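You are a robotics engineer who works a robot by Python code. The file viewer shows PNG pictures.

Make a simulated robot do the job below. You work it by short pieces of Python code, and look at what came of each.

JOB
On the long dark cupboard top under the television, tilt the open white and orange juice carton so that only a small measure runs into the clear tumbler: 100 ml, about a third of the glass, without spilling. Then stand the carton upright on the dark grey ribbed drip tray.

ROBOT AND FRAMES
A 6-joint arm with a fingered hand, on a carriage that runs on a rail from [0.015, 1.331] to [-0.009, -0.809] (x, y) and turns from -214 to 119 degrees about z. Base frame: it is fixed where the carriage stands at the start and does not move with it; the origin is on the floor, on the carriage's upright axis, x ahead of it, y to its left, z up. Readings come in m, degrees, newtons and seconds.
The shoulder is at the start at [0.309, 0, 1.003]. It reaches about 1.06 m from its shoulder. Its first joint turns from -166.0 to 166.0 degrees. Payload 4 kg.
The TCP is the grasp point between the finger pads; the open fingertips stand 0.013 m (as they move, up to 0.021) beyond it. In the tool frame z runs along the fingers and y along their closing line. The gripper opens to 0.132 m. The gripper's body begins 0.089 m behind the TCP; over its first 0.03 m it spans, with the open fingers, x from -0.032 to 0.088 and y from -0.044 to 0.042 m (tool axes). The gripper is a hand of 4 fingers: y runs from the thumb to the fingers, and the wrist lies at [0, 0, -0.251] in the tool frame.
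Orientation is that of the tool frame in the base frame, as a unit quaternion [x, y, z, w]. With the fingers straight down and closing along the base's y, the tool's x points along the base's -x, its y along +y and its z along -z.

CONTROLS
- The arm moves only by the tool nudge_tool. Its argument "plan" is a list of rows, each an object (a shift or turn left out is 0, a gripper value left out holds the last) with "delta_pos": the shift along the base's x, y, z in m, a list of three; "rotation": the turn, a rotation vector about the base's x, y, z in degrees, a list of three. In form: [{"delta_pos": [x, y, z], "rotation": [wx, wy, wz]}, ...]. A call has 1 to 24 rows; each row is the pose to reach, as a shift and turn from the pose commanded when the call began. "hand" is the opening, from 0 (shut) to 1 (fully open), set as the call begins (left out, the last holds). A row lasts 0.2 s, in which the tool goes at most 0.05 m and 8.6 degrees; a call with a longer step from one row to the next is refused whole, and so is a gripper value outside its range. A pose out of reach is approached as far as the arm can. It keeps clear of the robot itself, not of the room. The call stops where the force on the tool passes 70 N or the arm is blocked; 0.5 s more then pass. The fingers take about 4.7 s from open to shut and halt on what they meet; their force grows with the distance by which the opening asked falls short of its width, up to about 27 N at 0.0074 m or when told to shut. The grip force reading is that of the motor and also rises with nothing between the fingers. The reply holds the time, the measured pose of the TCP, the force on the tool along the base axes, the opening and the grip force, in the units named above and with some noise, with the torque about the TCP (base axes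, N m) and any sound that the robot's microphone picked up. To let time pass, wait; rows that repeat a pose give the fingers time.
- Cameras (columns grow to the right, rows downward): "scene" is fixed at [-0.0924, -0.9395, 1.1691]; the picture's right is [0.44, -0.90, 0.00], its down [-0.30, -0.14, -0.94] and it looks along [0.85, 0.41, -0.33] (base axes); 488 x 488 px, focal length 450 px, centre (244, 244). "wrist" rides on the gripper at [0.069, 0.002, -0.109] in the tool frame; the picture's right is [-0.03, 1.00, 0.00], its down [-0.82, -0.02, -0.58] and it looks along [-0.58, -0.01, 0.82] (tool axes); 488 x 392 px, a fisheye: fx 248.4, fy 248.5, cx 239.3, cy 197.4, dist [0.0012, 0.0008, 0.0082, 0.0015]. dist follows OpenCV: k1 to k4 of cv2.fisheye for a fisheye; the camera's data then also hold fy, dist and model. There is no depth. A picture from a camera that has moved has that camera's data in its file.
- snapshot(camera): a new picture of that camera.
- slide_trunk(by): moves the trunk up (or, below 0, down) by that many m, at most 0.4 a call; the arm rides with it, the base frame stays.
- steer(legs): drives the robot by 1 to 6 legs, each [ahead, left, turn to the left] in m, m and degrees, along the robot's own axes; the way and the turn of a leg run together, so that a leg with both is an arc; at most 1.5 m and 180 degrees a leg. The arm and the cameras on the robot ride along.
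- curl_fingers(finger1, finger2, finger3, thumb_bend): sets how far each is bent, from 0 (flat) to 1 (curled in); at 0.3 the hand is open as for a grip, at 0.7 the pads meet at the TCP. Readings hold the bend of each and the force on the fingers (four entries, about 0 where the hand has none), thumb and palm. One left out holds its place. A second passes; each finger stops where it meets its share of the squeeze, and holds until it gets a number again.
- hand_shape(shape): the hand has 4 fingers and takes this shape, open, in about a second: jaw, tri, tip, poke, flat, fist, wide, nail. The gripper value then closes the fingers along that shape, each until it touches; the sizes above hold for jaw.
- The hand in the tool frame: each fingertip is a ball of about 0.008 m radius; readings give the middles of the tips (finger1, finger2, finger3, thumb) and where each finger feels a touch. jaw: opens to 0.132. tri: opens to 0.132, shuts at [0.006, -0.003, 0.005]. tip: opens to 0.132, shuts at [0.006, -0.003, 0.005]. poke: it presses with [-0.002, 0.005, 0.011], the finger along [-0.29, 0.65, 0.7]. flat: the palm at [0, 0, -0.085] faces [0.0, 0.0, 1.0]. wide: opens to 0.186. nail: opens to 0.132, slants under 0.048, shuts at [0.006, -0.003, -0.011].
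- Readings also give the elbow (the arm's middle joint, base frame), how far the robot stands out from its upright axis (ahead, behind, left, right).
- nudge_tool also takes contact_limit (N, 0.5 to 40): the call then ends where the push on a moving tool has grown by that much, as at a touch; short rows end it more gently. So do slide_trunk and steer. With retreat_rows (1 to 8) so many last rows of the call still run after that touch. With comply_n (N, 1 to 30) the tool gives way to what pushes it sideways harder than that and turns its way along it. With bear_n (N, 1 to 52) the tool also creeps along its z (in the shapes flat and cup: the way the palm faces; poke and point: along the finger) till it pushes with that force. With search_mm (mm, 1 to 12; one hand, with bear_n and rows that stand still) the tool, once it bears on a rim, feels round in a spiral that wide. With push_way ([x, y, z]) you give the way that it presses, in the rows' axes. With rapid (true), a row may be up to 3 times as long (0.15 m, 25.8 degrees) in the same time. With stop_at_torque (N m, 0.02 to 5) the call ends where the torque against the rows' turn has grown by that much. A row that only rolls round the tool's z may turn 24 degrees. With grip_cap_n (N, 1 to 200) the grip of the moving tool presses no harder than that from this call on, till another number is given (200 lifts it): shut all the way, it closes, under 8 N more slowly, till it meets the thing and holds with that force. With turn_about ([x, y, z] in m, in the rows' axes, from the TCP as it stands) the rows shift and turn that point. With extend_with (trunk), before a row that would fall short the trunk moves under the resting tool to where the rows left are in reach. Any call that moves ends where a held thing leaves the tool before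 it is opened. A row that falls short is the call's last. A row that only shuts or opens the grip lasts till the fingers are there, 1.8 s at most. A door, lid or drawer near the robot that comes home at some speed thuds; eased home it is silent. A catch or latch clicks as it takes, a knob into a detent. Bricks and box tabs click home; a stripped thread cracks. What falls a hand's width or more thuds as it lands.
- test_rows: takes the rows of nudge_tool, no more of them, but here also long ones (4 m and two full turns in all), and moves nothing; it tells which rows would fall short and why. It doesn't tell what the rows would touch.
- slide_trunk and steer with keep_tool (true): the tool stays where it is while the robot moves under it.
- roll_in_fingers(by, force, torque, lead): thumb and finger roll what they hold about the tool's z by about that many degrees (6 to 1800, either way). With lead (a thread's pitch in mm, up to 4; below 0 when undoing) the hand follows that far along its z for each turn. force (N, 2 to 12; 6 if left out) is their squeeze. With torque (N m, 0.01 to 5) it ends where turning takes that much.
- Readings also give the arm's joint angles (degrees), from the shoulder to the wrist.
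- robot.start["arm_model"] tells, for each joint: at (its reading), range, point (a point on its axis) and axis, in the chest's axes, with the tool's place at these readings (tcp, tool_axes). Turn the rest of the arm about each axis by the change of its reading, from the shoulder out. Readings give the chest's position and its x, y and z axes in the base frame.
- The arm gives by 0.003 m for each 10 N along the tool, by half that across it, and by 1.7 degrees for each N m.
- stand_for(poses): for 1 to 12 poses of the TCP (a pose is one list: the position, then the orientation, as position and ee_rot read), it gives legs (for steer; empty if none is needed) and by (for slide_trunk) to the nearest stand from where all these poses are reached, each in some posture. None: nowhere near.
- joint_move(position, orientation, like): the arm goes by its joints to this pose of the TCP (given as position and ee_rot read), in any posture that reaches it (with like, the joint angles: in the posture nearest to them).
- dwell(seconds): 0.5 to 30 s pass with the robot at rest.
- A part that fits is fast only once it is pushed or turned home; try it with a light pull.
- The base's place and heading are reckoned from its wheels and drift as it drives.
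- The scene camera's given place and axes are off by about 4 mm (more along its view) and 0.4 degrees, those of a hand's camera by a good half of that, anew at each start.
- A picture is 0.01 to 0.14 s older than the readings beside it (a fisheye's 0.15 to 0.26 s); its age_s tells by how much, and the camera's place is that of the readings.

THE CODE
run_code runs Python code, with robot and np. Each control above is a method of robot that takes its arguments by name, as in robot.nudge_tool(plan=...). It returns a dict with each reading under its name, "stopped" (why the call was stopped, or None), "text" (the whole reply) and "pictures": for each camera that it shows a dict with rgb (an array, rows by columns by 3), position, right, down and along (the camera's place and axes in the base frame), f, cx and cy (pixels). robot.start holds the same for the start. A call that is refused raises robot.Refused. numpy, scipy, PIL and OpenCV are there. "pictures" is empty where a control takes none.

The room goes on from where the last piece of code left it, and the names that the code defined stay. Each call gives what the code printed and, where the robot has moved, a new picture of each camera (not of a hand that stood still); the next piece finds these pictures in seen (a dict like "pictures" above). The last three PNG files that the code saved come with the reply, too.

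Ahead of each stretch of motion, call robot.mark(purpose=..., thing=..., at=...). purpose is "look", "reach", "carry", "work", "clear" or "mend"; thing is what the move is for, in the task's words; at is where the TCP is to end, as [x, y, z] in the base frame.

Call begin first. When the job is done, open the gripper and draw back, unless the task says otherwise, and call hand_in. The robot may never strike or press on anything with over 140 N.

Request:
begin()

```text
The code runs in /workdir/runs/start0.
t: 0.0
position: [0.4752, -0.2784, 1.0045]
ee_rot: [0.001, 1.0, 0.0, 0.0]
wrist_force: [0.4, 0.1, -0.1]
wrist_torque: [0.0, 0.03, 0.01]
finger_gap: 0.1316
finger_force: 0.1
shape: jaw
bend: [0.3, 0.3, 0.3, 0.3]
finger forces: [0.0, 0.0, 0.1, 0.0, 0.0, 0.0]
fingertips: [[0.0175, 0.0741, 0.005], [-0.0175, 0.0733, 0.0053], [-0.0172, -0.0731, 0.0047], [0.0184, -0.0741, 0.0049]]
joint angles: [58.9, -7.0, 0.0, 130.3, 0.0, 56.7, -148.9]
elbow: [0.3023, 0.0088, 1.429]
trunk travel left (down, up): [-0.318, 0.31]
robot x, y, heading: [-0.0011, 0.0023, 0.0]
stands out: [0.535, 0.3, 1.562, 1.041]
chest position: [0.3091, -0.0006, 1.0033]
chest axes: [[1.0, 0.0, 0.0], [0.0, 1.0, 0.0], [0.0, 0.0, 1.0]]
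at 0 s; pictures: scene, wrist
```

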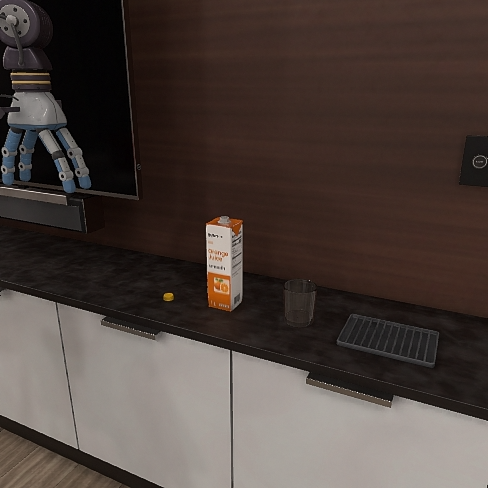

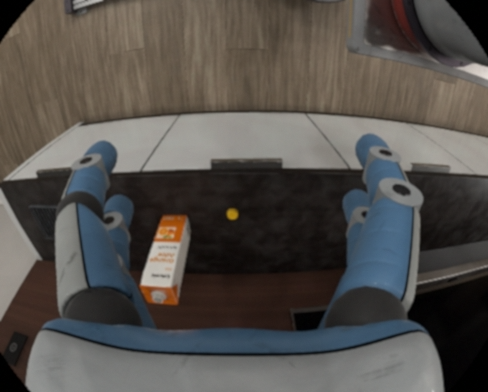

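```python
from PIL import Image
import cv2
s=robot.start
for k,v in s.items():
    if k not in('pictures','text'): print(k,v)
for c,p in s['pictures'].items():
    print(c,{k:v for k,v in p.items() if k!='rgb'})
sc=s['pictures']['scene']; wr=s['pictures']['wrist']
def crop(p,box,k,name):
    im=Image.fromarray(np.asarray(p['rgb'] if isinstance(p,dict) else p).astype(np.uint8)).crop(box)
    im=im.resize((im.width*k,im.height*k),Image.BICUBIC); im.save(name)
crop(sc,(150,200,340,340),6,'a.png')
crop(sc,(270,260,460,400),6,'b.png')
crop(wr,(0,140,260,340),4,'c.png')
```

```text
stopped None
t 0.0
position [0.4752, -0.2784, 1.0045]
ee_rot [0.001, 1.0, 0.0, 0.0]
wrist_force [0.4, 0.1, -0.1]
wrist_torque [0.0, 0.03, 0.01]
finger_gap 0.1316
finger_force 0.1
shape jaw
bend [0.3, 0.3, 0.3, 0.3]
finger forces [0.0, 0.0, 0.1, 0.0, 0.0, 0.0]
fingertips [[0.0175, 0.0741, 0.005], [-0.0175, 0.0733, 0.0053], [-0.0172, -0.0731, 0.0047], [0.0184, -0.0741, 0.0049]]
joint angles [58.9, -7.0, 0.0, 130.3, 0.0, 56.7, -148.9]
elbow [0.3023, 0.0088, 1.429]
trunk travel left (down, up) [-0.318, 0.31]
robot x, y, heading [-0.0011, 0.0023, 0.0]
stands out [0.535, 0.3, 1.562, 1.041]
chest position [0.3091, -0.0006, 1.0033]
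chest axes [[1.0, 0.0, 0.0], [0.0, 1.0, 0.0], [0.0, 0.0, 1.0]]
arm_model {'at': [58.9, -7.03, 0.0, 130.29, 0.0, 56.74, -148.9], 'range': [[-164.0, 164.0], [-84.0, 118.0], [0.0, 0.0], [2.0, 147.0], [-164.0, 164.0], [-115.0, 115.0], [-172.0, 172.0]], 'point': [[0.0, 0.0, -0.1625], [0.0, 0.0, 0.0], [-0.008, 0.0133, 0.1262], [-0.0063, 0.0104, 0.4257], [0.057, -0.0946, 0.3932], [0.1674, -0.2776, 0.253], [0.1674, -0.2776, 0.183]], 'axis': [[0.0, 0.0, -1.0], [0.8563, 0.5165, 0.0], [0.0, 0.0, 0.0], [0.8563, 0.5165, 0.0], [0.4319, -0.716, -0.5485], [0.8563, 0.5165, 0.0], [-0.0001, 0.0, -1.0]], 'slides': [False, False, False, False, False, False, False], 'tcp': [0.1674, -0.2776, 0.0016], 'tool_axes': [[-1.0, 0.0, 0.0001], [0.0, 1.0, 0.0], [-0.0001, 0.0, -1.0]]}
scene {'position': array([-0.0924, -0.9395,  1.1691]), 'right': array([ 0.4352, -0.9003,  0.    ]), 'down': array([-0.2986, -0.1443, -0.9434]), 'along': array([ 0.8494,  0.4106, -0.3316]), 'f': 450.2, 'cx': 244.0, 'cy': 244.0, 'age_s': 0.046}
wrist {'position': array([ 0.4065, -0.2762,  1.1137]), 'right': array([ 2.270e-02,  9.998e-01, -9.000e-04]), 'down': array([ 0.8159, -0.0181,  0.5779]), 'along': array([ 0.5778, -0.0139, -0.8161]), 'f': 248.4, 'cx': 239.3, 'cy': 197.4, 'fy': 248.5, 'dist': array([0.0012, 0.0008, 0.0082, 0.0015]), 'model': 'fisheye', 'age_s': 0.215}
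at 0 s; pictures: a.png, b.png, c.png
```

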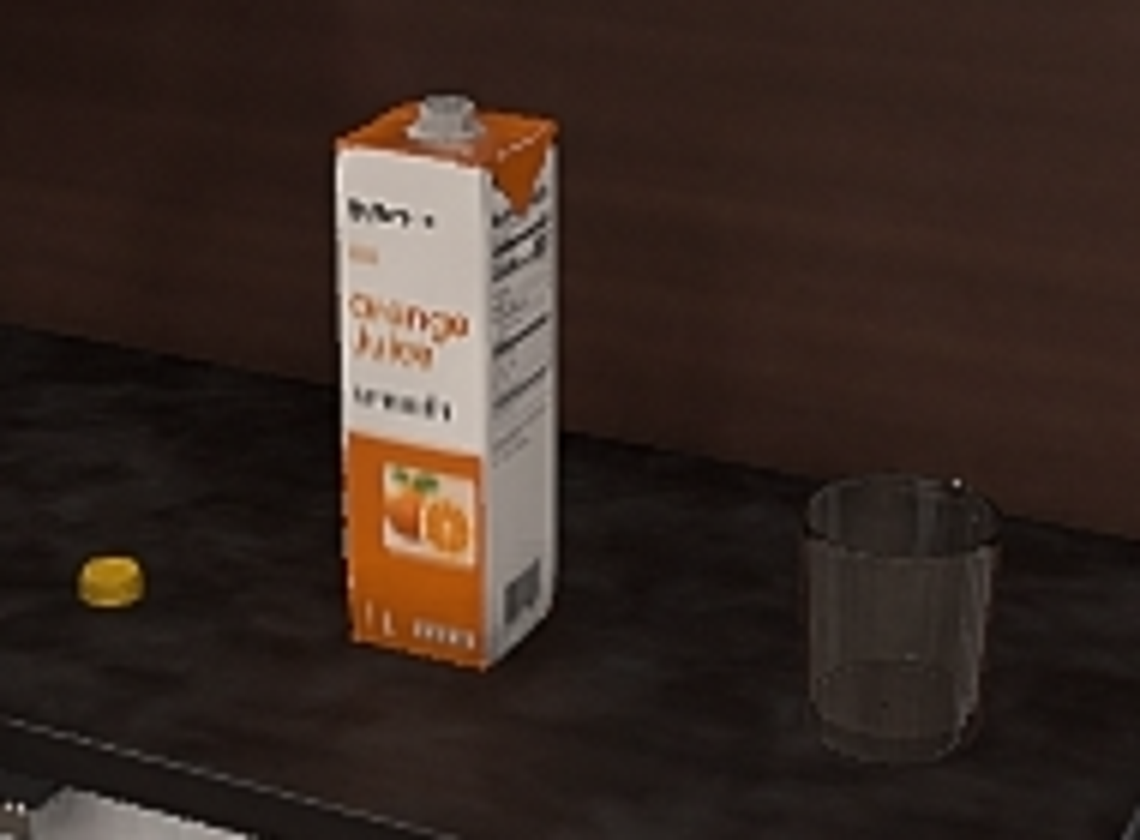

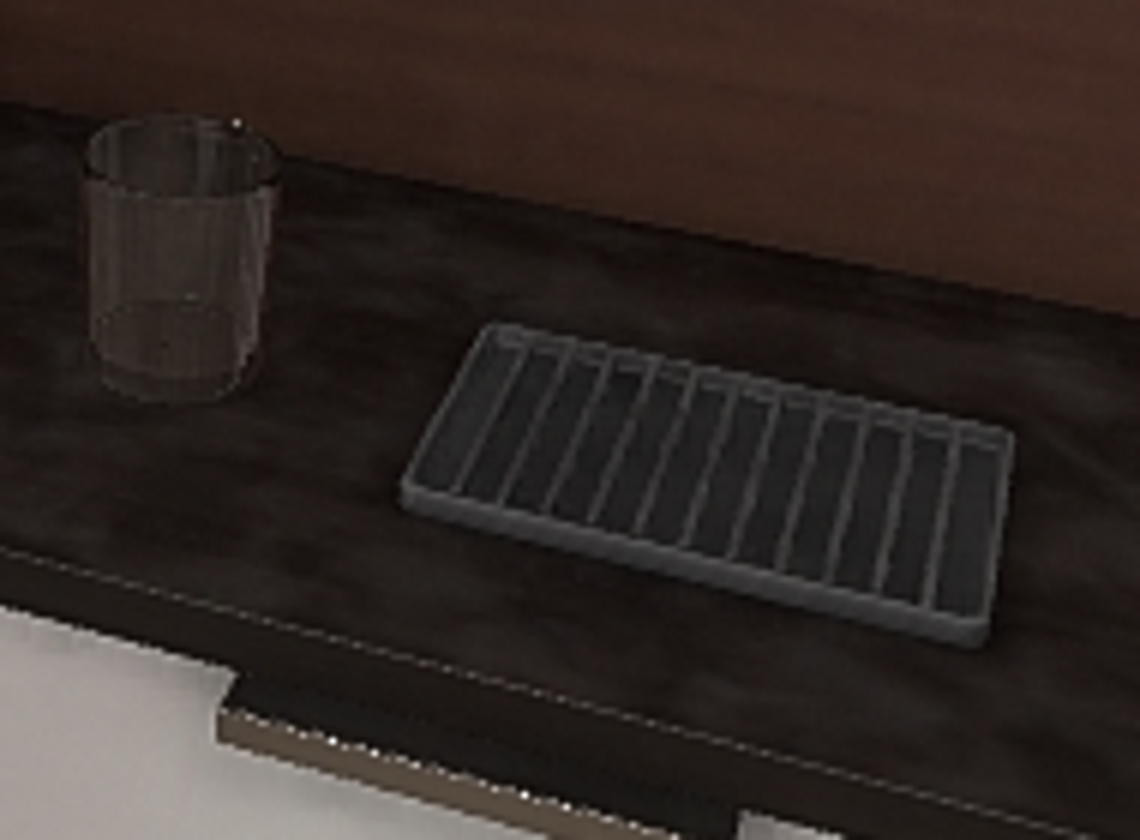

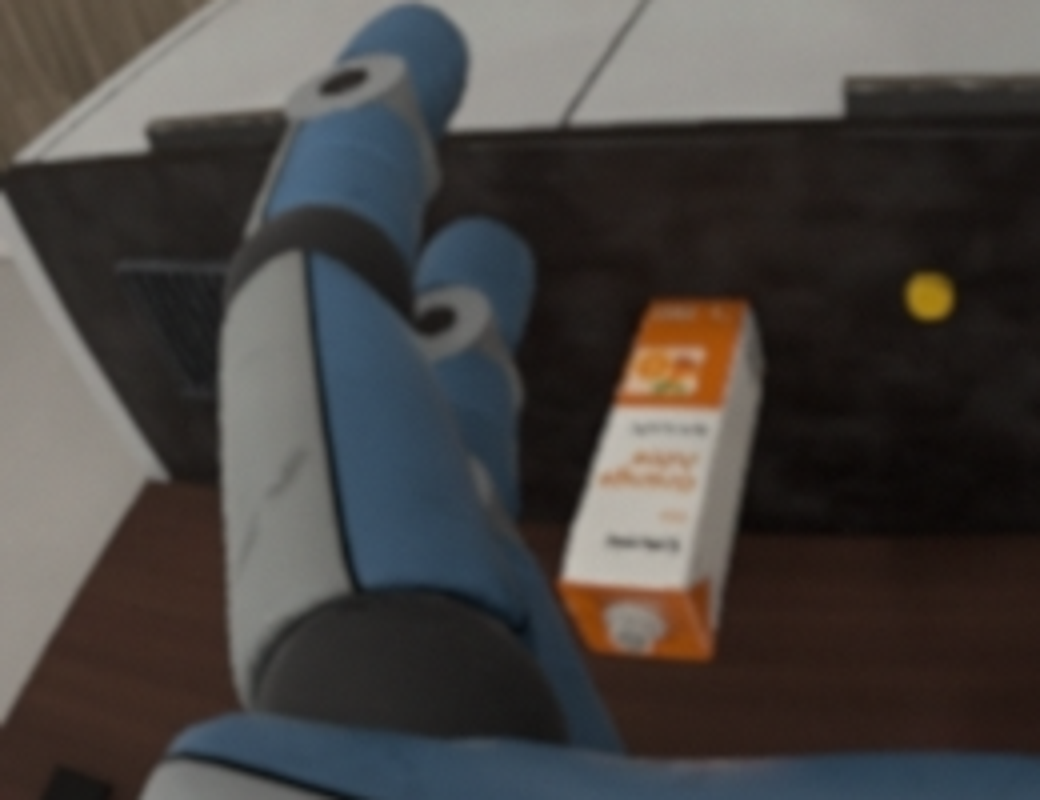

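```python
from scipy.spatial.transform import Rotation as Rot
def ray(p,u,v):
    if p.get('model')=='fisheye':
        K=np.array([[p['f'],0,p['cx']],[0,p['fy'],p['cy']],[0,0,1]])
        x,y=cv2.fisheye.undistortPoints(np.array([[[u,v]]],float),K,np.array(p['dist'],float))[0,0]
    else:
        x,y=(u-p['cx'])/p['f'],(v-p['cy'])/p['f']
    d=x*p['right']+y*p['down']+p['along']
    return np.array(p['position']),d/np.linalg.norm(d)
def proj(p,X):
    X=np.atleast_2d(X)-p['position']
    c=np.stack([X@p['right'],X@p['down'],X@p['along']],1)
    if p.get('model')=='fisheye':
        r=np.hypot(c[:,0],c[:,1]); th=np.arctan2(r,c[:,2]); k=p['dist']
        td=th*(1+k[0]*th**2+k[1]*th**4+k[2]*th**6+k[3]*th**8)
        return np.stack([p['cx']+p['f']*td*c[:,0]/r,p['cy']+p['fy']*td*c[:,1]/r],1)
    return np.stack([p['cx']+p['f']*c[:,0]/c[:,2],p['cy']+p['f']*c[:,1]/c[:,2]],1)
def tri(*rs):
    A=np.zeros((3,3));b=np.zeros(3)
    for o,d in rs:
        M=np.eye(3)-np.outer(d,d);A+=M;b+=M@o
    X=np.linalg.solve(A,b)
    return X,[round(float(np.linalg.norm(np.cross(X-o,d))),4) for o,d in rs]
def onz(p,u,v,z):
    o,d=ray(p,u,v);return o+d*(z-o[2])/d[2]
def avg(cam,n=8):
    ps=[robot.snapshot(camera=cam)['pictures'][cam] for i in range(n)]
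    p=dict(ps[-1]);p['rgb']=np.mean([q['rgb'].astype(float) for q in ps],0)
    for k in('position','right','down','along'): p[k]=np.mean([q[k] for q in ps],0)
    return p
def crop(p,box,k,name,gain=1,gamma=1,pts=None,lines=None):
    a=np.asarray(p['rgb'] if isinstance(p,dict) else p).astype(float)
    a=np.clip(255*(np.clip(a*gain,0,255)/255)**gamma,0,255).astype(np.uint8)
    im=Image.fromarray(a).crop(box)
    im=np.array(im.resize((im.width*k,im.height*k),Image.BICUBIC))
    f=lambda q:(int(round((q[0]+.5-box[0])*k)),int(round((q[1]+.5-box[1])*k)))
    if pts is not None:
        for q in pts: cv2.circle(im,f(q),2,(0,255,0),-1)
    if lines is not None:
        for L in lines:
            for q,r in zip(L[:-1],L[1:]): cv2.line(im,f(q),f(r),(0,255,255),1)
    Image.fromarray(im).save(name)
S0=avg('scene');W0=avg('wrist')
print(robot.snapshot(camera='scene')['text'])
crop(S0,(190,205,260,320),10,'a.png',gamma=.7)
crop(S0,(270,270,330,335),16,'b.png',gain=2,gamma=.8)
crop(W0,(125,200,245,315),9,'c.png',gamma=.8)
```

```text
taken
at 0 s; pictures: a.png, b.png, c.png
```

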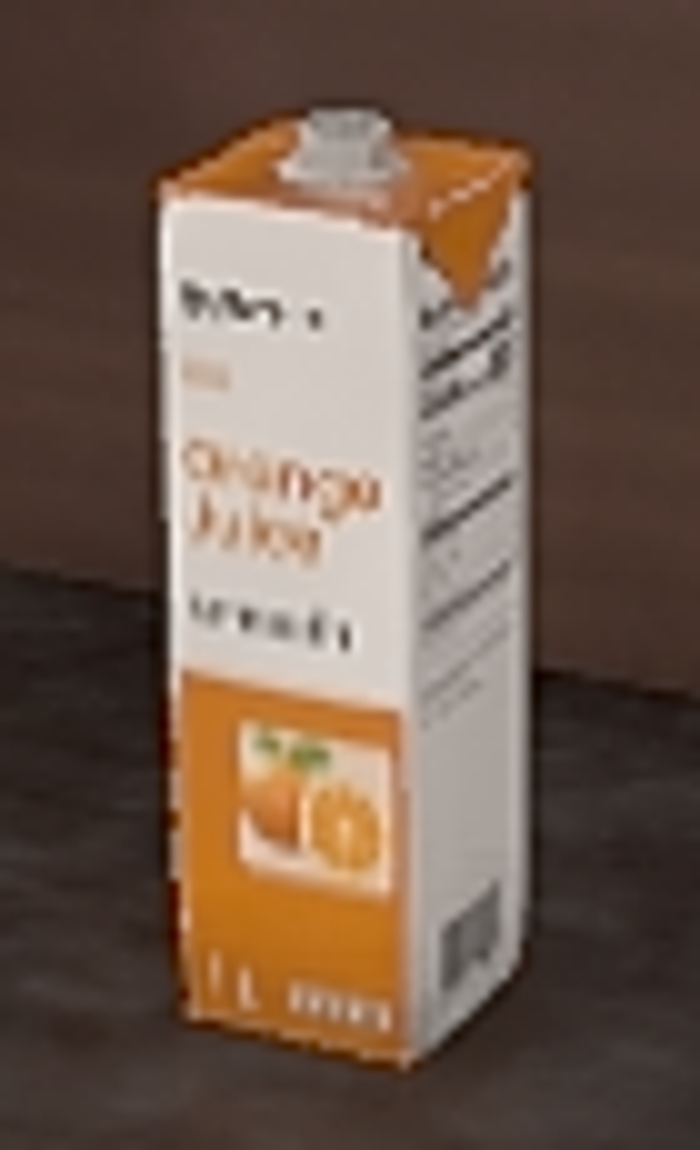

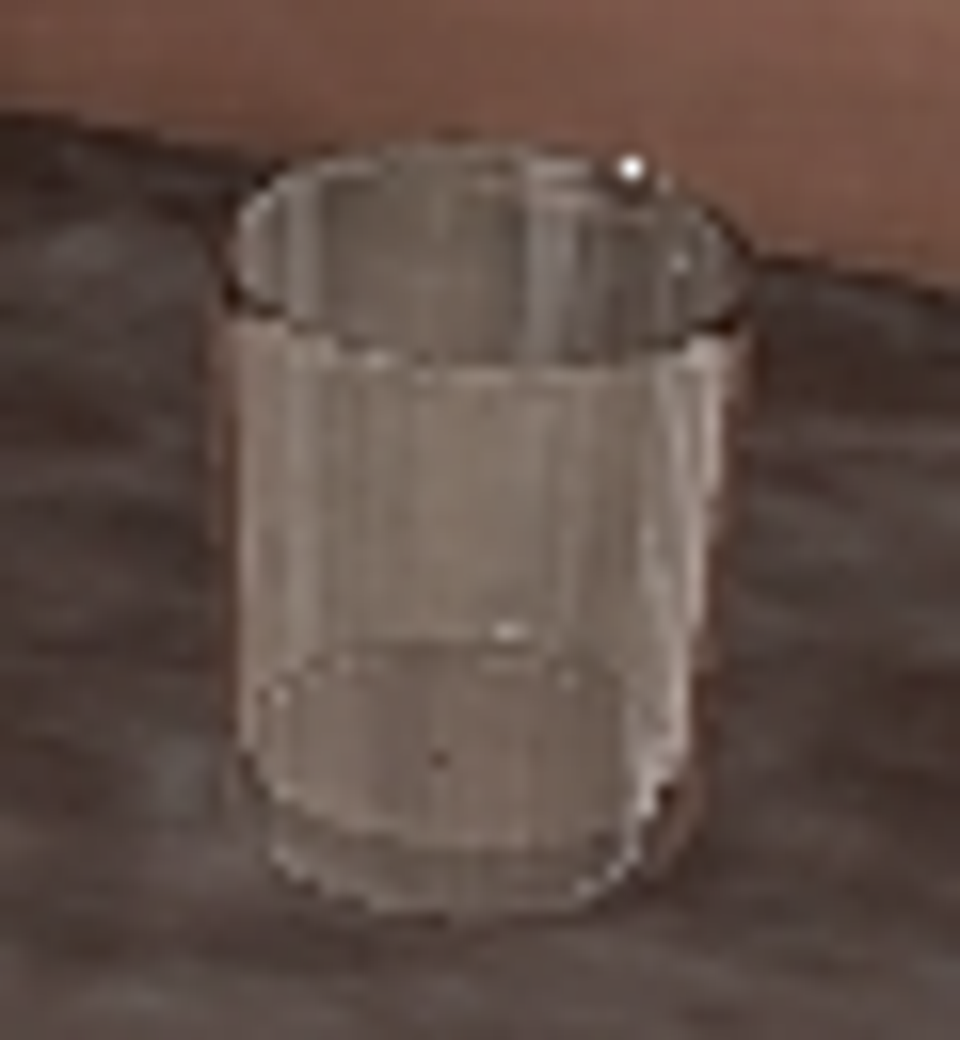

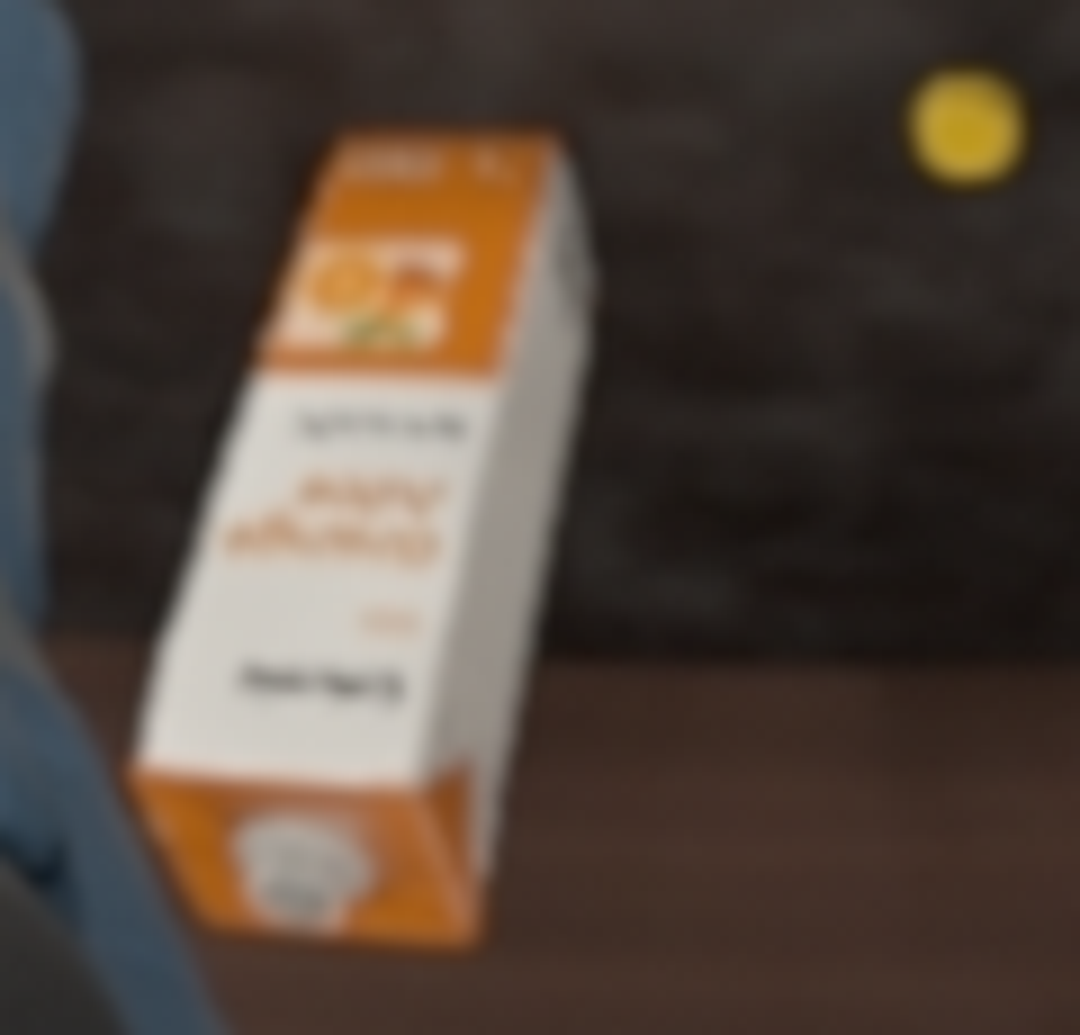

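```python
def px(box,k,x,y): return (box[0]+x/k-.5, box[1]+y/k-.5)
A=lambda x,y:px((190,205),10,x,y)
B=lambda x,y:px((270,270),16,x,y)
C=lambda x,y:px((125,200),9,x,y)
np.set_printoptions(precision=4,suppress=True)
pairs={'FLb':(A(185,1022),C(558,132)),'FRb':(A(410,1066),C(340,132)),
'FLt':(A(160,193),C(420,786)),'FRt':(A(415,228),C(132,768)),
'BLt':(A(285,120),C(478,948)),'BRt':(A(530,148),C(205,928)),
'FLm':(A(178,670),C(500,378)),'FRm':(A(410,712),C(255,370)),
'spout':(A(346,122),C(298,905)),'cap':(px((150,200),6,112,580),C(967,127))}
P={}
for off in (0,.5):
  for k,(a,b) in pairs.items():
    X,e=tri(ray(S0,a[0]+off,a[1]+off),ray(W0,b[0]+off,b[1]+off));P[k]=X;print(k,X,e)
```

```text
FLb [ 0.7853 -0.4153  0.6446] [0.0011, 0.0011]
FRb [ 0.7847 -0.4787  0.6462] [0.0001, 0.0001]
FLt [ 0.7881 -0.4121  0.8597] [0.0009, 0.0009]
FRt [ 0.7904 -0.4788  0.859 ] [0.0012, 0.0012]
BLt [ 0.8497 -0.4122  0.8624] [0.0003, 0.0003]
BRt [ 0.8503 -0.4794  0.863 ] [0.0009, 0.0009]
FLm [ 0.7866 -0.4147  0.7393] [0.0002, 0.0002]
FRm [ 0.7858 -0.4788  0.7398] [0.0005, 0.0005]
spout [ 0.8196 -0.4453  0.8728] [0.0013, 0.0013]
cap [ 0.7768 -0.3017  0.654 ] [0.0018, 0.0018]
FLb [ 0.7888 -0.4149  0.6417] [0.0015, 0.0015]
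FRb [ 0.788  -0.4786  0.6435] [0.0005, 0.0005]
FLt [ 0.7911 -0.4119  0.8581] [0.0003, 0.0003]
FRt [ 0.7933 -0.4788  0.8576] [0.0007, 0.0007]
BLt [ 0.8532 -0.4119  0.8608] [0.0003, 0.0003]
BRt [ 0.8536 -0.4794  0.8615] [0.0002, 0.0002]
FLm [ 0.7899 -0.4144  0.737 ] [0.0006, 0.0006]
FRm [ 0.7889 -0.4787  0.7377] [0.0001, 0.0001]
spout [ 0.8228 -0.4452  0.8714] [0.0006, 0.0006]
cap [ 0.7806 -0.3007  0.6509] [0.0021, 0.0021]
at 0 s; pictures: none, as the robot has not moved
```

```python
from scipy.optimize import least_squares
zt=0.645
def circ(c,r,z,n=48):
    t=np.linspace(0,2*np.pi,n);return np.stack([c[0]+r*np.cos(t),c[1]+r*np.sin(t),np.full(n,z)],1)
rim=[B(218,275),B(260,195),B(360,152),B(460,143),B(560,152),B(630,170),B(720,225),B(752,290),B(700,348),B(600,372),B(480,374),B(350,352),B(260,320)]
bot=[B(245,810),B(285,870),B(370,910),B(470,920),B(570,905),B(650,865),B(690,810)]
def dist(pts,curve):
    return [np.min(np.linalg.norm(curve-np.array(q),axis=1)) for q in pts]
def res(x):
    return np.r_[dist(rim,proj(S0,circ(x[:2],x[2],x[3],2000))),dist(bot,proj(S0,circ(x[:2],x[4],zt,2000)))]
r=least_squares(res,[*onz(S0,*B(460,810),zt)[:2],.038,.735,.033],diff_step=1e-3);print(r.x,np.abs(r.fun).max());G=r.x
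crop(S0,(270,270,330,335),16,'b.png',gain=2,gamma=.8,lines=[proj(S0,circ(G[:2],G[2],G[3])),proj(S0,circ(G[:2],G[4],zt)),proj(S0,circ(G[:2],G[4]-.002,zt+.011))])
T=lambda x,y:px((270,260),6,x,y)
for n,q in dict(FL=T(400,485),FR=T(992,622),BR=T(1016,430),BL=T(488,322)).items(): print(n,onz(S0,*q,zt+.011))
for n,q in dict(FLb=T(403,508),FRb=T(985,650),wall1=T(400,180),wall2=T(1100,312),edge1=T(0,548),edge2=T(1000,808)).items(): print(n,onz(S0,*q,zt))
crop(S0,(0,0,488,488),2,'a.png',gamma=.6)
crop(W0,(0,0,488,392),2,'c.png',gamma=.6)
```

```text
[ 0.8176 -0.6425  0.0391  0.7337  0.033 ] 0.5184304033924101
FL [ 0.7488 -0.7516  0.656 ]
FR [ 0.7504 -0.9476  0.656 ]
BR [ 0.8853 -0.9464  0.656 ]
BL [ 0.884  -0.7513  0.656 ]
FLb [ 0.7521 -0.7525  0.645 ]
FRb [ 0.7505 -0.9469  0.645 ]
wall1 [ 1.0226 -0.6796  0.645 ]
wall2 [ 1.0227 -0.9712  0.645 ]
edge1 [ 0.6654 -0.6325  0.645 ]
edge2 [ 0.6663 -0.9572  0.645 ]
at 0 s; pictures: b.png, a.png, c.png
```

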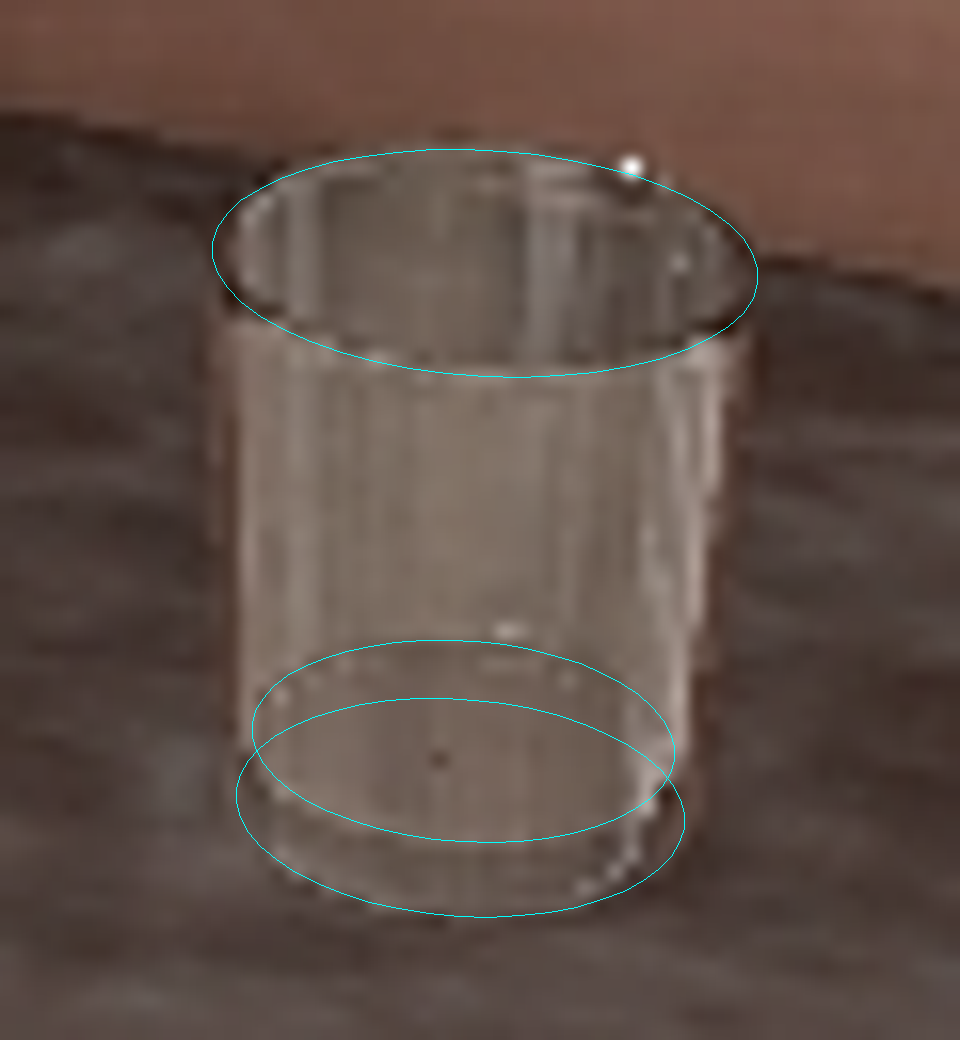

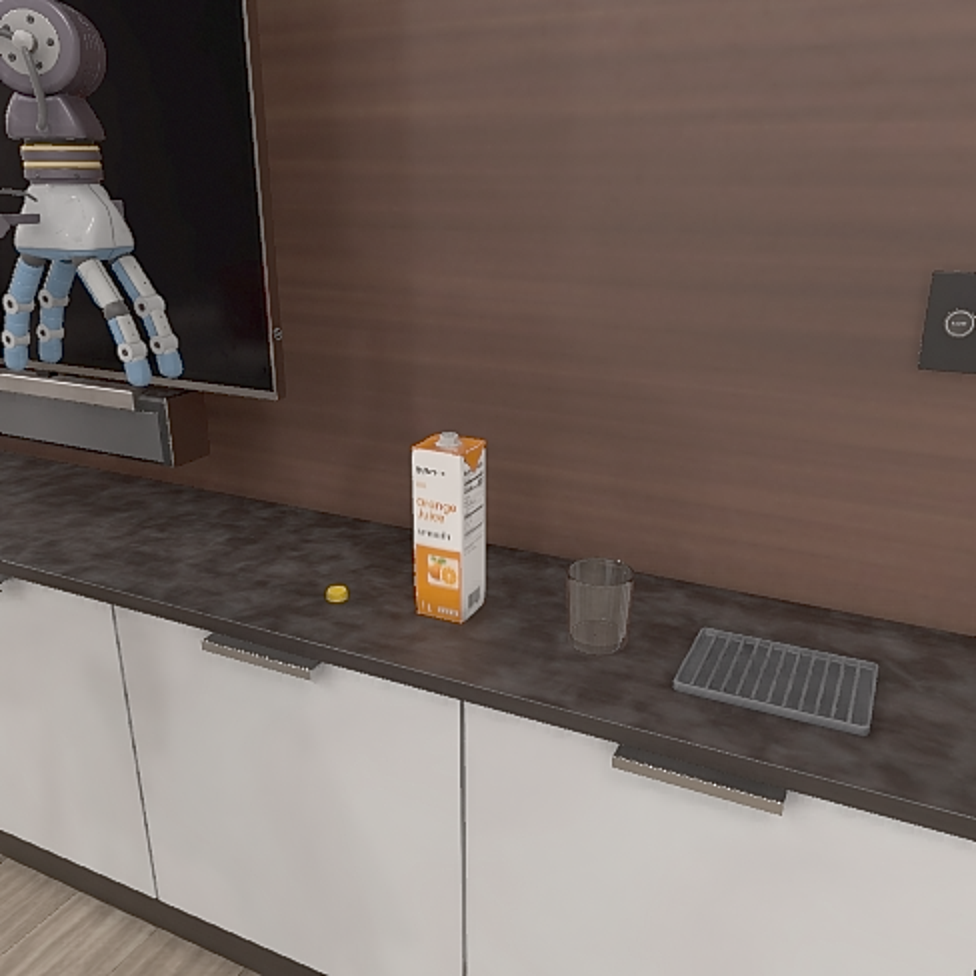

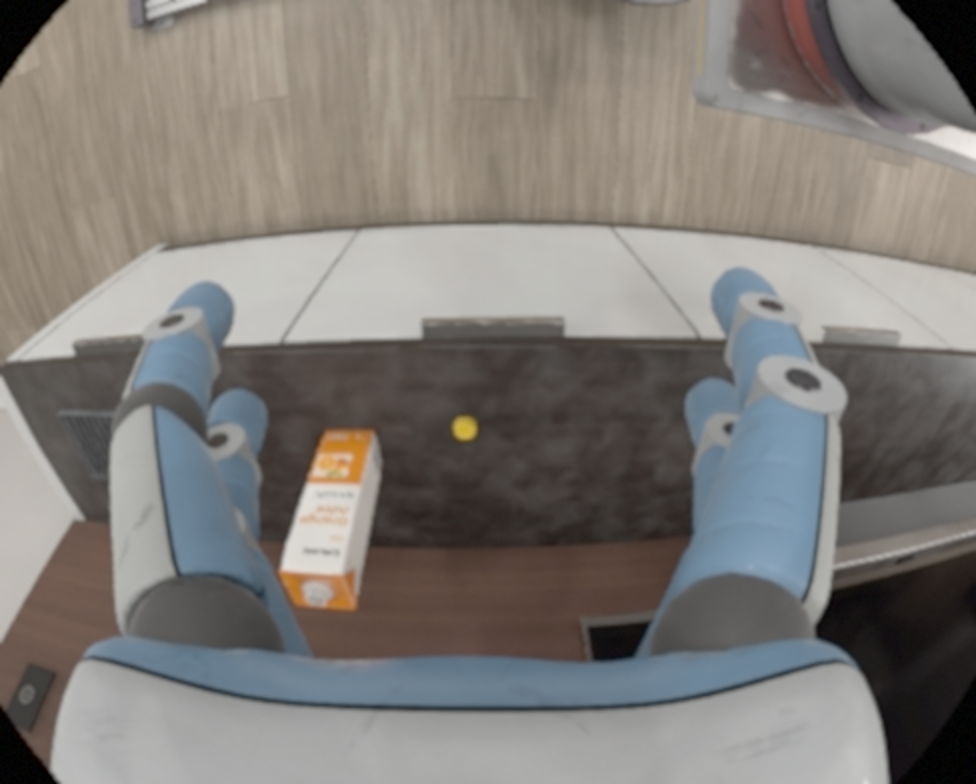

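```python
M=s['arm_model'];q0=np.array(M['at']);rng=np.array(M['range'])
def fk(q):
    R=np.eye(3);t=np.zeros(3);pts=[]
    for i in range(7):
        a=np.array(M['axis'][i]);p=np.array(M['point'][i])
        pts.append(R@p+t)
        if np.linalg.norm(a)<.5: continue
        Ri=Rot.from_rotvec(a/np.linalg.norm(a)*np.radians(q[i]-q0[i])).as_matrix()
        t=t+R@(p-Ri@p);R=R@Ri
    return R@np.array(M['tcp'])+t,R@np.array(M['tool_axes']).T,pts
idx=[0,1,3,4,5,6]
def ik(p,R,chest,qi):
    def f(x):
        q=np.zeros(7);q[idx]=x;a,b,_=fk(q)
        return np.r_[(a+chest-p)*3,Rot.from_matrix(b@R.as_matrix().T).as_rotvec()]
    r=least_squares(f,qi[idx]);q=np.zeros(7);q[idx]=r.x;return q,np.abs(r.fun).max()
Rup=Rot.from_matrix(np.array([[0,0,1],[0,-1,0],[1,0,0]]).T)
Rdn=Rot.from_matrix(np.array([[0,0,-1],[0,1,0],[1,0,0]]).T)
Rx=lambda a:Rot.from_euler('x',a,degrees=True);Ry=lambda a:Rot.from_euler('y',a,degrees=True);Rz=lambda a:Rot.from_euler('z',a,degrees=True)
np.set_printoptions(precision=3,suppress=True,linewidth=150)
for nm,Rg in(('up',Rup),('dn',Rdn)):
  poses=[([.70,-.446,.75],Rg),([.83,-.446,.745],Rg),([.83,-.50,.78],Rx(50)*Rg),([.83,-.50,.79],Rx(100)*Rg),([.83,-.85,.76],Rg),([.70,-.85,.78],Rg)]
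  print(nm,robot.stand_for(poses=[list(p)+list(R.as_quat()) for p,R in poses])['text'])
  for ch in([.309,-.2,1.003],[.309,-.3,1.003],[.309,-.2,.85]):
    for qi in([50,20,0,110,130,70,0],[50,20,0,110,-50,-70,0]):
      q=np.array(qi,float);print(ch)
      for p,R in poses:
        q,e=ik(np.array(p),R,np.array(ch),q);print('  ',np.round((q+180)%360-180),round(e,3))
```

```text
up legs: [[-0.0033, -0.2871, 0.0]]
by: 0.0
[0.309, -0.2, 1.003]
   [  60.   71.    0.  136.  117.  103. -113.] 0.0
   [ 42.  69.   0. 124. 137.  99. -99.] 0.0
   [ 48.  63.   0. 122. 132.  93. -44.] 0.0
   [ 48.  62.   0. 123. 132.  93.   7.] 0.0
   [ 67.  83.   0.  56. 107.  75. -51.] 0.0
   [ 78.  76.   0.  70. 100.  83. -56.] 0.0
[0.309, -0.2, 1.003]
   [  60.   71.    0.  136.  -63. -103.   67.] 0.0
   [ 42.  69.   0. 124. -43. -99.  81.] 0.0
   [ 48.  63.   0. 122. -48. -93. 136.] 0.0
   [  48.   62.    0.  123.  -48.  -93. -173.] 0.0
   [ 67.  83.   0.  56. -73. -75. 129.] 0.0
   [ 78.  76.   0.  70. -80. -83. 124.] 0.0
[0.309, -0.3, 1.003]
   [  46.   77.    0.  144.  126.  117. -123.] 0.0
   [  28.   70.    0.  132.  150.  110. -101.] 0.0
   [ 37.  64.   0. 132. 142. 103. -49.] 0.0
   [ 37.  62.   0. 133. 142. 102.   1.] 0.0
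   [ 64.  74.   0.  82. 114.  79. -67.] 0.0
   [ 76.  68.   0.  93. 104.  85. -72.] 0.0
[0.309, -0.3, 1.003]
   [  46.   77.    0.  144.  -54. -117.   57.] 0.0
   [  28.   70.    0.  132.  -30. -110.   79.] 0.0
   [  37.   64.    0.  132.  -38. -103.  131.] 0.0
   [  37.   62.    0.  133.  -38. -102. -179.] 0.0
   [ 64.  74.   0.  82. -66. -79. 113.] 0.0
   [ 76.  68.   0.  93. -76. -85. 108.] 0.0
[0.309, -0.2, 0.85]
   [  60.   44.    0.  148.  119.   96. -101.] 0.0
   [ 42.  45.   0. 135. 138.  90. -90.] 0.0
   [ 48.  41.   0. 131. 132.  84. -33.] 0.0
   [ 48.  39.   0. 131. 132.  83.  17.] 0.0
   [ 67.  66.   0.  68. 106.  74. -46.] 0.0
   [ 78.  59.   0.  79.  99.  82. -49.] 0.0
[0.309, -0.2, 0.85]
   [ 60.  44.   0. 148. -61. -96.  79.] 0.0
   [ 42.  45.   0. 135. -42. -90.  90.] 0.0
   [ 48.  41.   0. 131. -48. -84. 147.] 0.0
   [  48.   39.    0.  131.  -48.  -83. -163.] 0.0
   [ 67.  66.   0.  68. -74. -74. 134.] 0.0
   [ 78.  59.   0.  79. -81. -82. 131.] 0.0
dn legs: [[-0.0033, -0.2871, 0.0]]
by: 0.0
[0.309, -0.2, 1.003]
   [ 60.  71.   0. 136. 117. 103.  67.] 0.0
   [ 42.  69.   0. 124. 137.  99.  81.] 0.0
   [ 48.  63.   0. 122. 132.  93. 136.] 0.0
   [  48.   62.    0.  123.  132.   93. -173.] 0.0
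   [ 67.  83.   0.  56. 107.  75. 129.] 0.0
   [ 78.  76.   0.  70. 100.  83. 124.] 0.0
[0.309, -0.2, 1.003]
   [  60.   71.    0.  136.  -63. -103. -113.] 0.0
   [ 42.  69.   0. 124. -43. -99. -99.] 0.0
   [ 48.  63.   0. 122. -48. -93. -44.] 0.0
   [ 48.  62.   0. 123. -48. -93.   7.] 0.0
   [ 67.  83.   0.  56. -73. -75. -51.] 0.0
   [ 78.  76.   0.  70. -80. -83. -56.] 0.0
[0.309, -0.3, 1.003]
   [ 46.  77.   0. 144. 126. 117.  57.] 0.0
   [ 28.  70.   0. 132. 150. 110.  79.] 0.0
   [ 37.  64.   0. 132. 142. 103. 131.] 0.0
   [  37.   62.    0.  133.  142.  102. -179.] 0.0
   [ 64.  74.   0.  82. 114.  79. 113.] 0.0
   [ 76.  68.   0.  93. 104.  85. 108.] 0.0
[0.309, -0.3, 1.003]
   [  46.   77.    0.  144.  -54. -117. -123.] 0.0
   [  28.   70.    0.  132.  -30. -110. -101.] 0.0
   [  37.   64.    0.  132.  -38. -103.  -49.] 0.0
   [  37.   62.    0.  133.  -38. -102.    1.] 0.0
   [ 64.  74.   0.  82. -66. -79. -67.] 0.0
   [ 76.  68.   0.  93. -76. -85. -72.] 0.0
[0.309, -0.2, 0.85]
   [ 60.  44.   0. 148. 119.  96.  79.] 0.0
   [ 42.  45.   0. 135. 138.  90.  90.] 0.0
   [ 48.  41.   0. 131. 132.  84. 147.] 0.0
   [  48.   39.    0.  131.  132.   83. -163.] 0.0
   [ 67.  66.   0.  68. 106.  74. 134.] 0.0
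   [ 78.  59.   0.  79.  99.  82. 131.] 0.0
[0.309, -0.2, 0.85]
   [  60.   44.    0.  148.  -61.  -96. -101.] 0.0
   [ 42.  45.   0. 135. -42. -90. -90.] 0.0
   [ 48.  41.   0. 131. -48. -84. -33.] 0.0
   [ 48.  39.   0. 131. -48. -83.  17.] 0.0
   [ 67.  66.   0.  68. -74. -74. -46.] 0.0
   [ 78.  59.   0.  79. -81. -82. -49.] 0.0
at 0 s; pictures: scene, wrist
```

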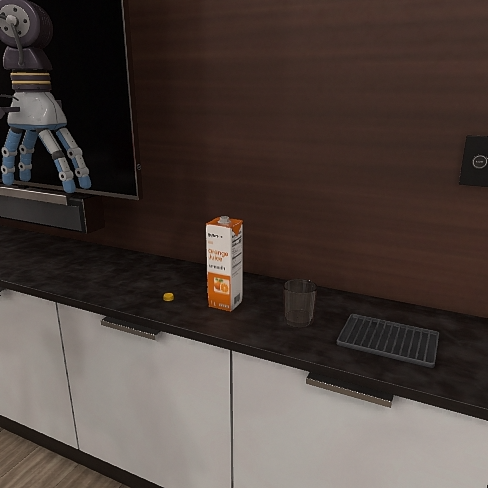

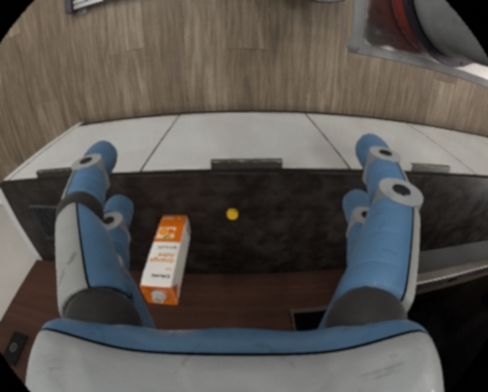

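```python
robot.mark(purpose='reach',thing='juice carton',at=[0.473,-0.478,1.004])
r=robot.steer(legs=[[-0.0023,-0.20,0]]);print(r['text'])
```

```text
t: 1.7
position: [0.4737, -0.4718, 1.0047]
ee_rot: [0.0, 1.0, 0.0, 0.0]
wrist_force: [0.8, -0.7, 0.0]
wrist_torque: [-0.03, 0.0, 0.0]
finger_gap: 0.1316
finger_force: 0.0
shape: jaw
bend: [0.3, 0.3, 0.3, 0.3]
finger forces: [0.0, 0.0, 0.0, 0.0, 0.0, 0.0]
fingertips: [[0.0175, 0.0741, 0.005], [-0.0175, 0.0733, 0.0053], [-0.0172, -0.0731, 0.0047], [0.0184, -0.0741, 0.0049]]
joint angles: [58.9, -7.0, 0.0, 130.3, 0.0, 56.8, -148.9]
elbow: [0.3008, -0.183, 1.4302]
trunk travel left (down, up): [-0.318, 0.31]
robot x, y, heading: [0.0, -0.1937, 0.4]
stands out: [0.535, 0.3, 1.756, 0.847]
chest position: [0.3064, -0.1936, 1.0034]
chest axes: [[1.0, 0.0022, 0.0], [-0.0022, 1.0, 0.0], [0.0, 0.0, 1.0]]
at 2 s; pictures: scene, wrist
```

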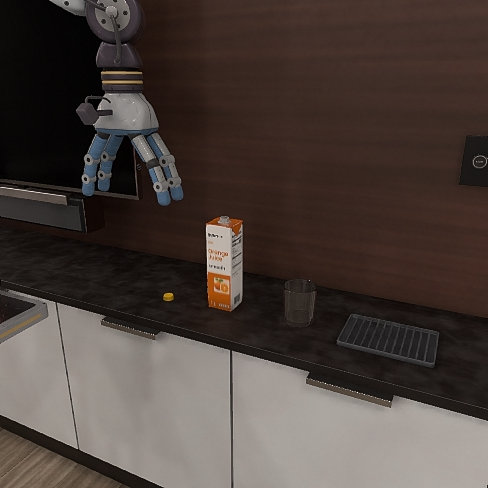

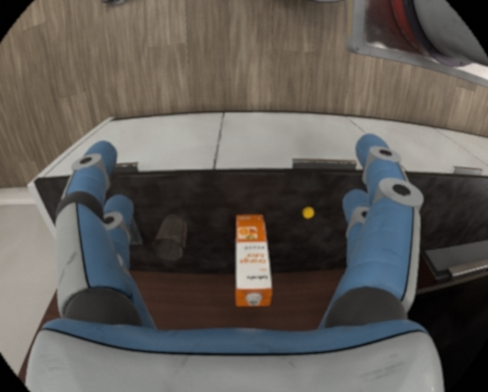

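```python
S1=avg('scene');W1=avg('wrist')
def boxlines(c,w,d,z0,z1,R=None,t=None):
    xs=[(-1,-1),(-1,1),(1,1),(1,-1),(-1,-1)]
    L=[np.array([[c[0]+a*d/2,c[1]+b*w/2,z] for a,b in xs]) for z in(z0,z1)]
    L+=[np.array([[c[0]+a*d/2,c[1]+b*w/2,z] for z in np.linspace(z0,z1,6)]) for a,b in xs[:4]]
    return L
Ls=boxlines((.820,-.446),.065,.064,.645,.860)+[circ(G[:2],G[2],G[3]),circ(G[:2],G[4],zt),circ((.820,-.446),.011,.873)]
crop(W1,(145,200,325,320),6,'a.png',gamma=.6,lines=[proj(W1,L) for L in Ls])
crop(W1,(145,200,325,320),6,'b.png',gamma=.6)
Rt=Rot.from_quat(r['ee_rot']);tips=Rt.apply(r['fingertips'])+r['position']
crop(S1,(0,160,260,360),4,'c.png',gamma=.6,lines=[proj(S1,L) for L in Ls],pts=proj(S1,tips))
print(tri(ray(S1,46,302),ray(W1,349,50)))
print(tri(ray(W0,*C(967,127)),ray(W1,308,213)))
```

```text
(array([ 0.397, -0.33 ,  0.812]), [0.0088, 0.0088])
(array([ 0.795, -0.304,  0.635]), [0.0005, 0.0005])
at 2 s; pictures: a.png, b.png, c.png
```

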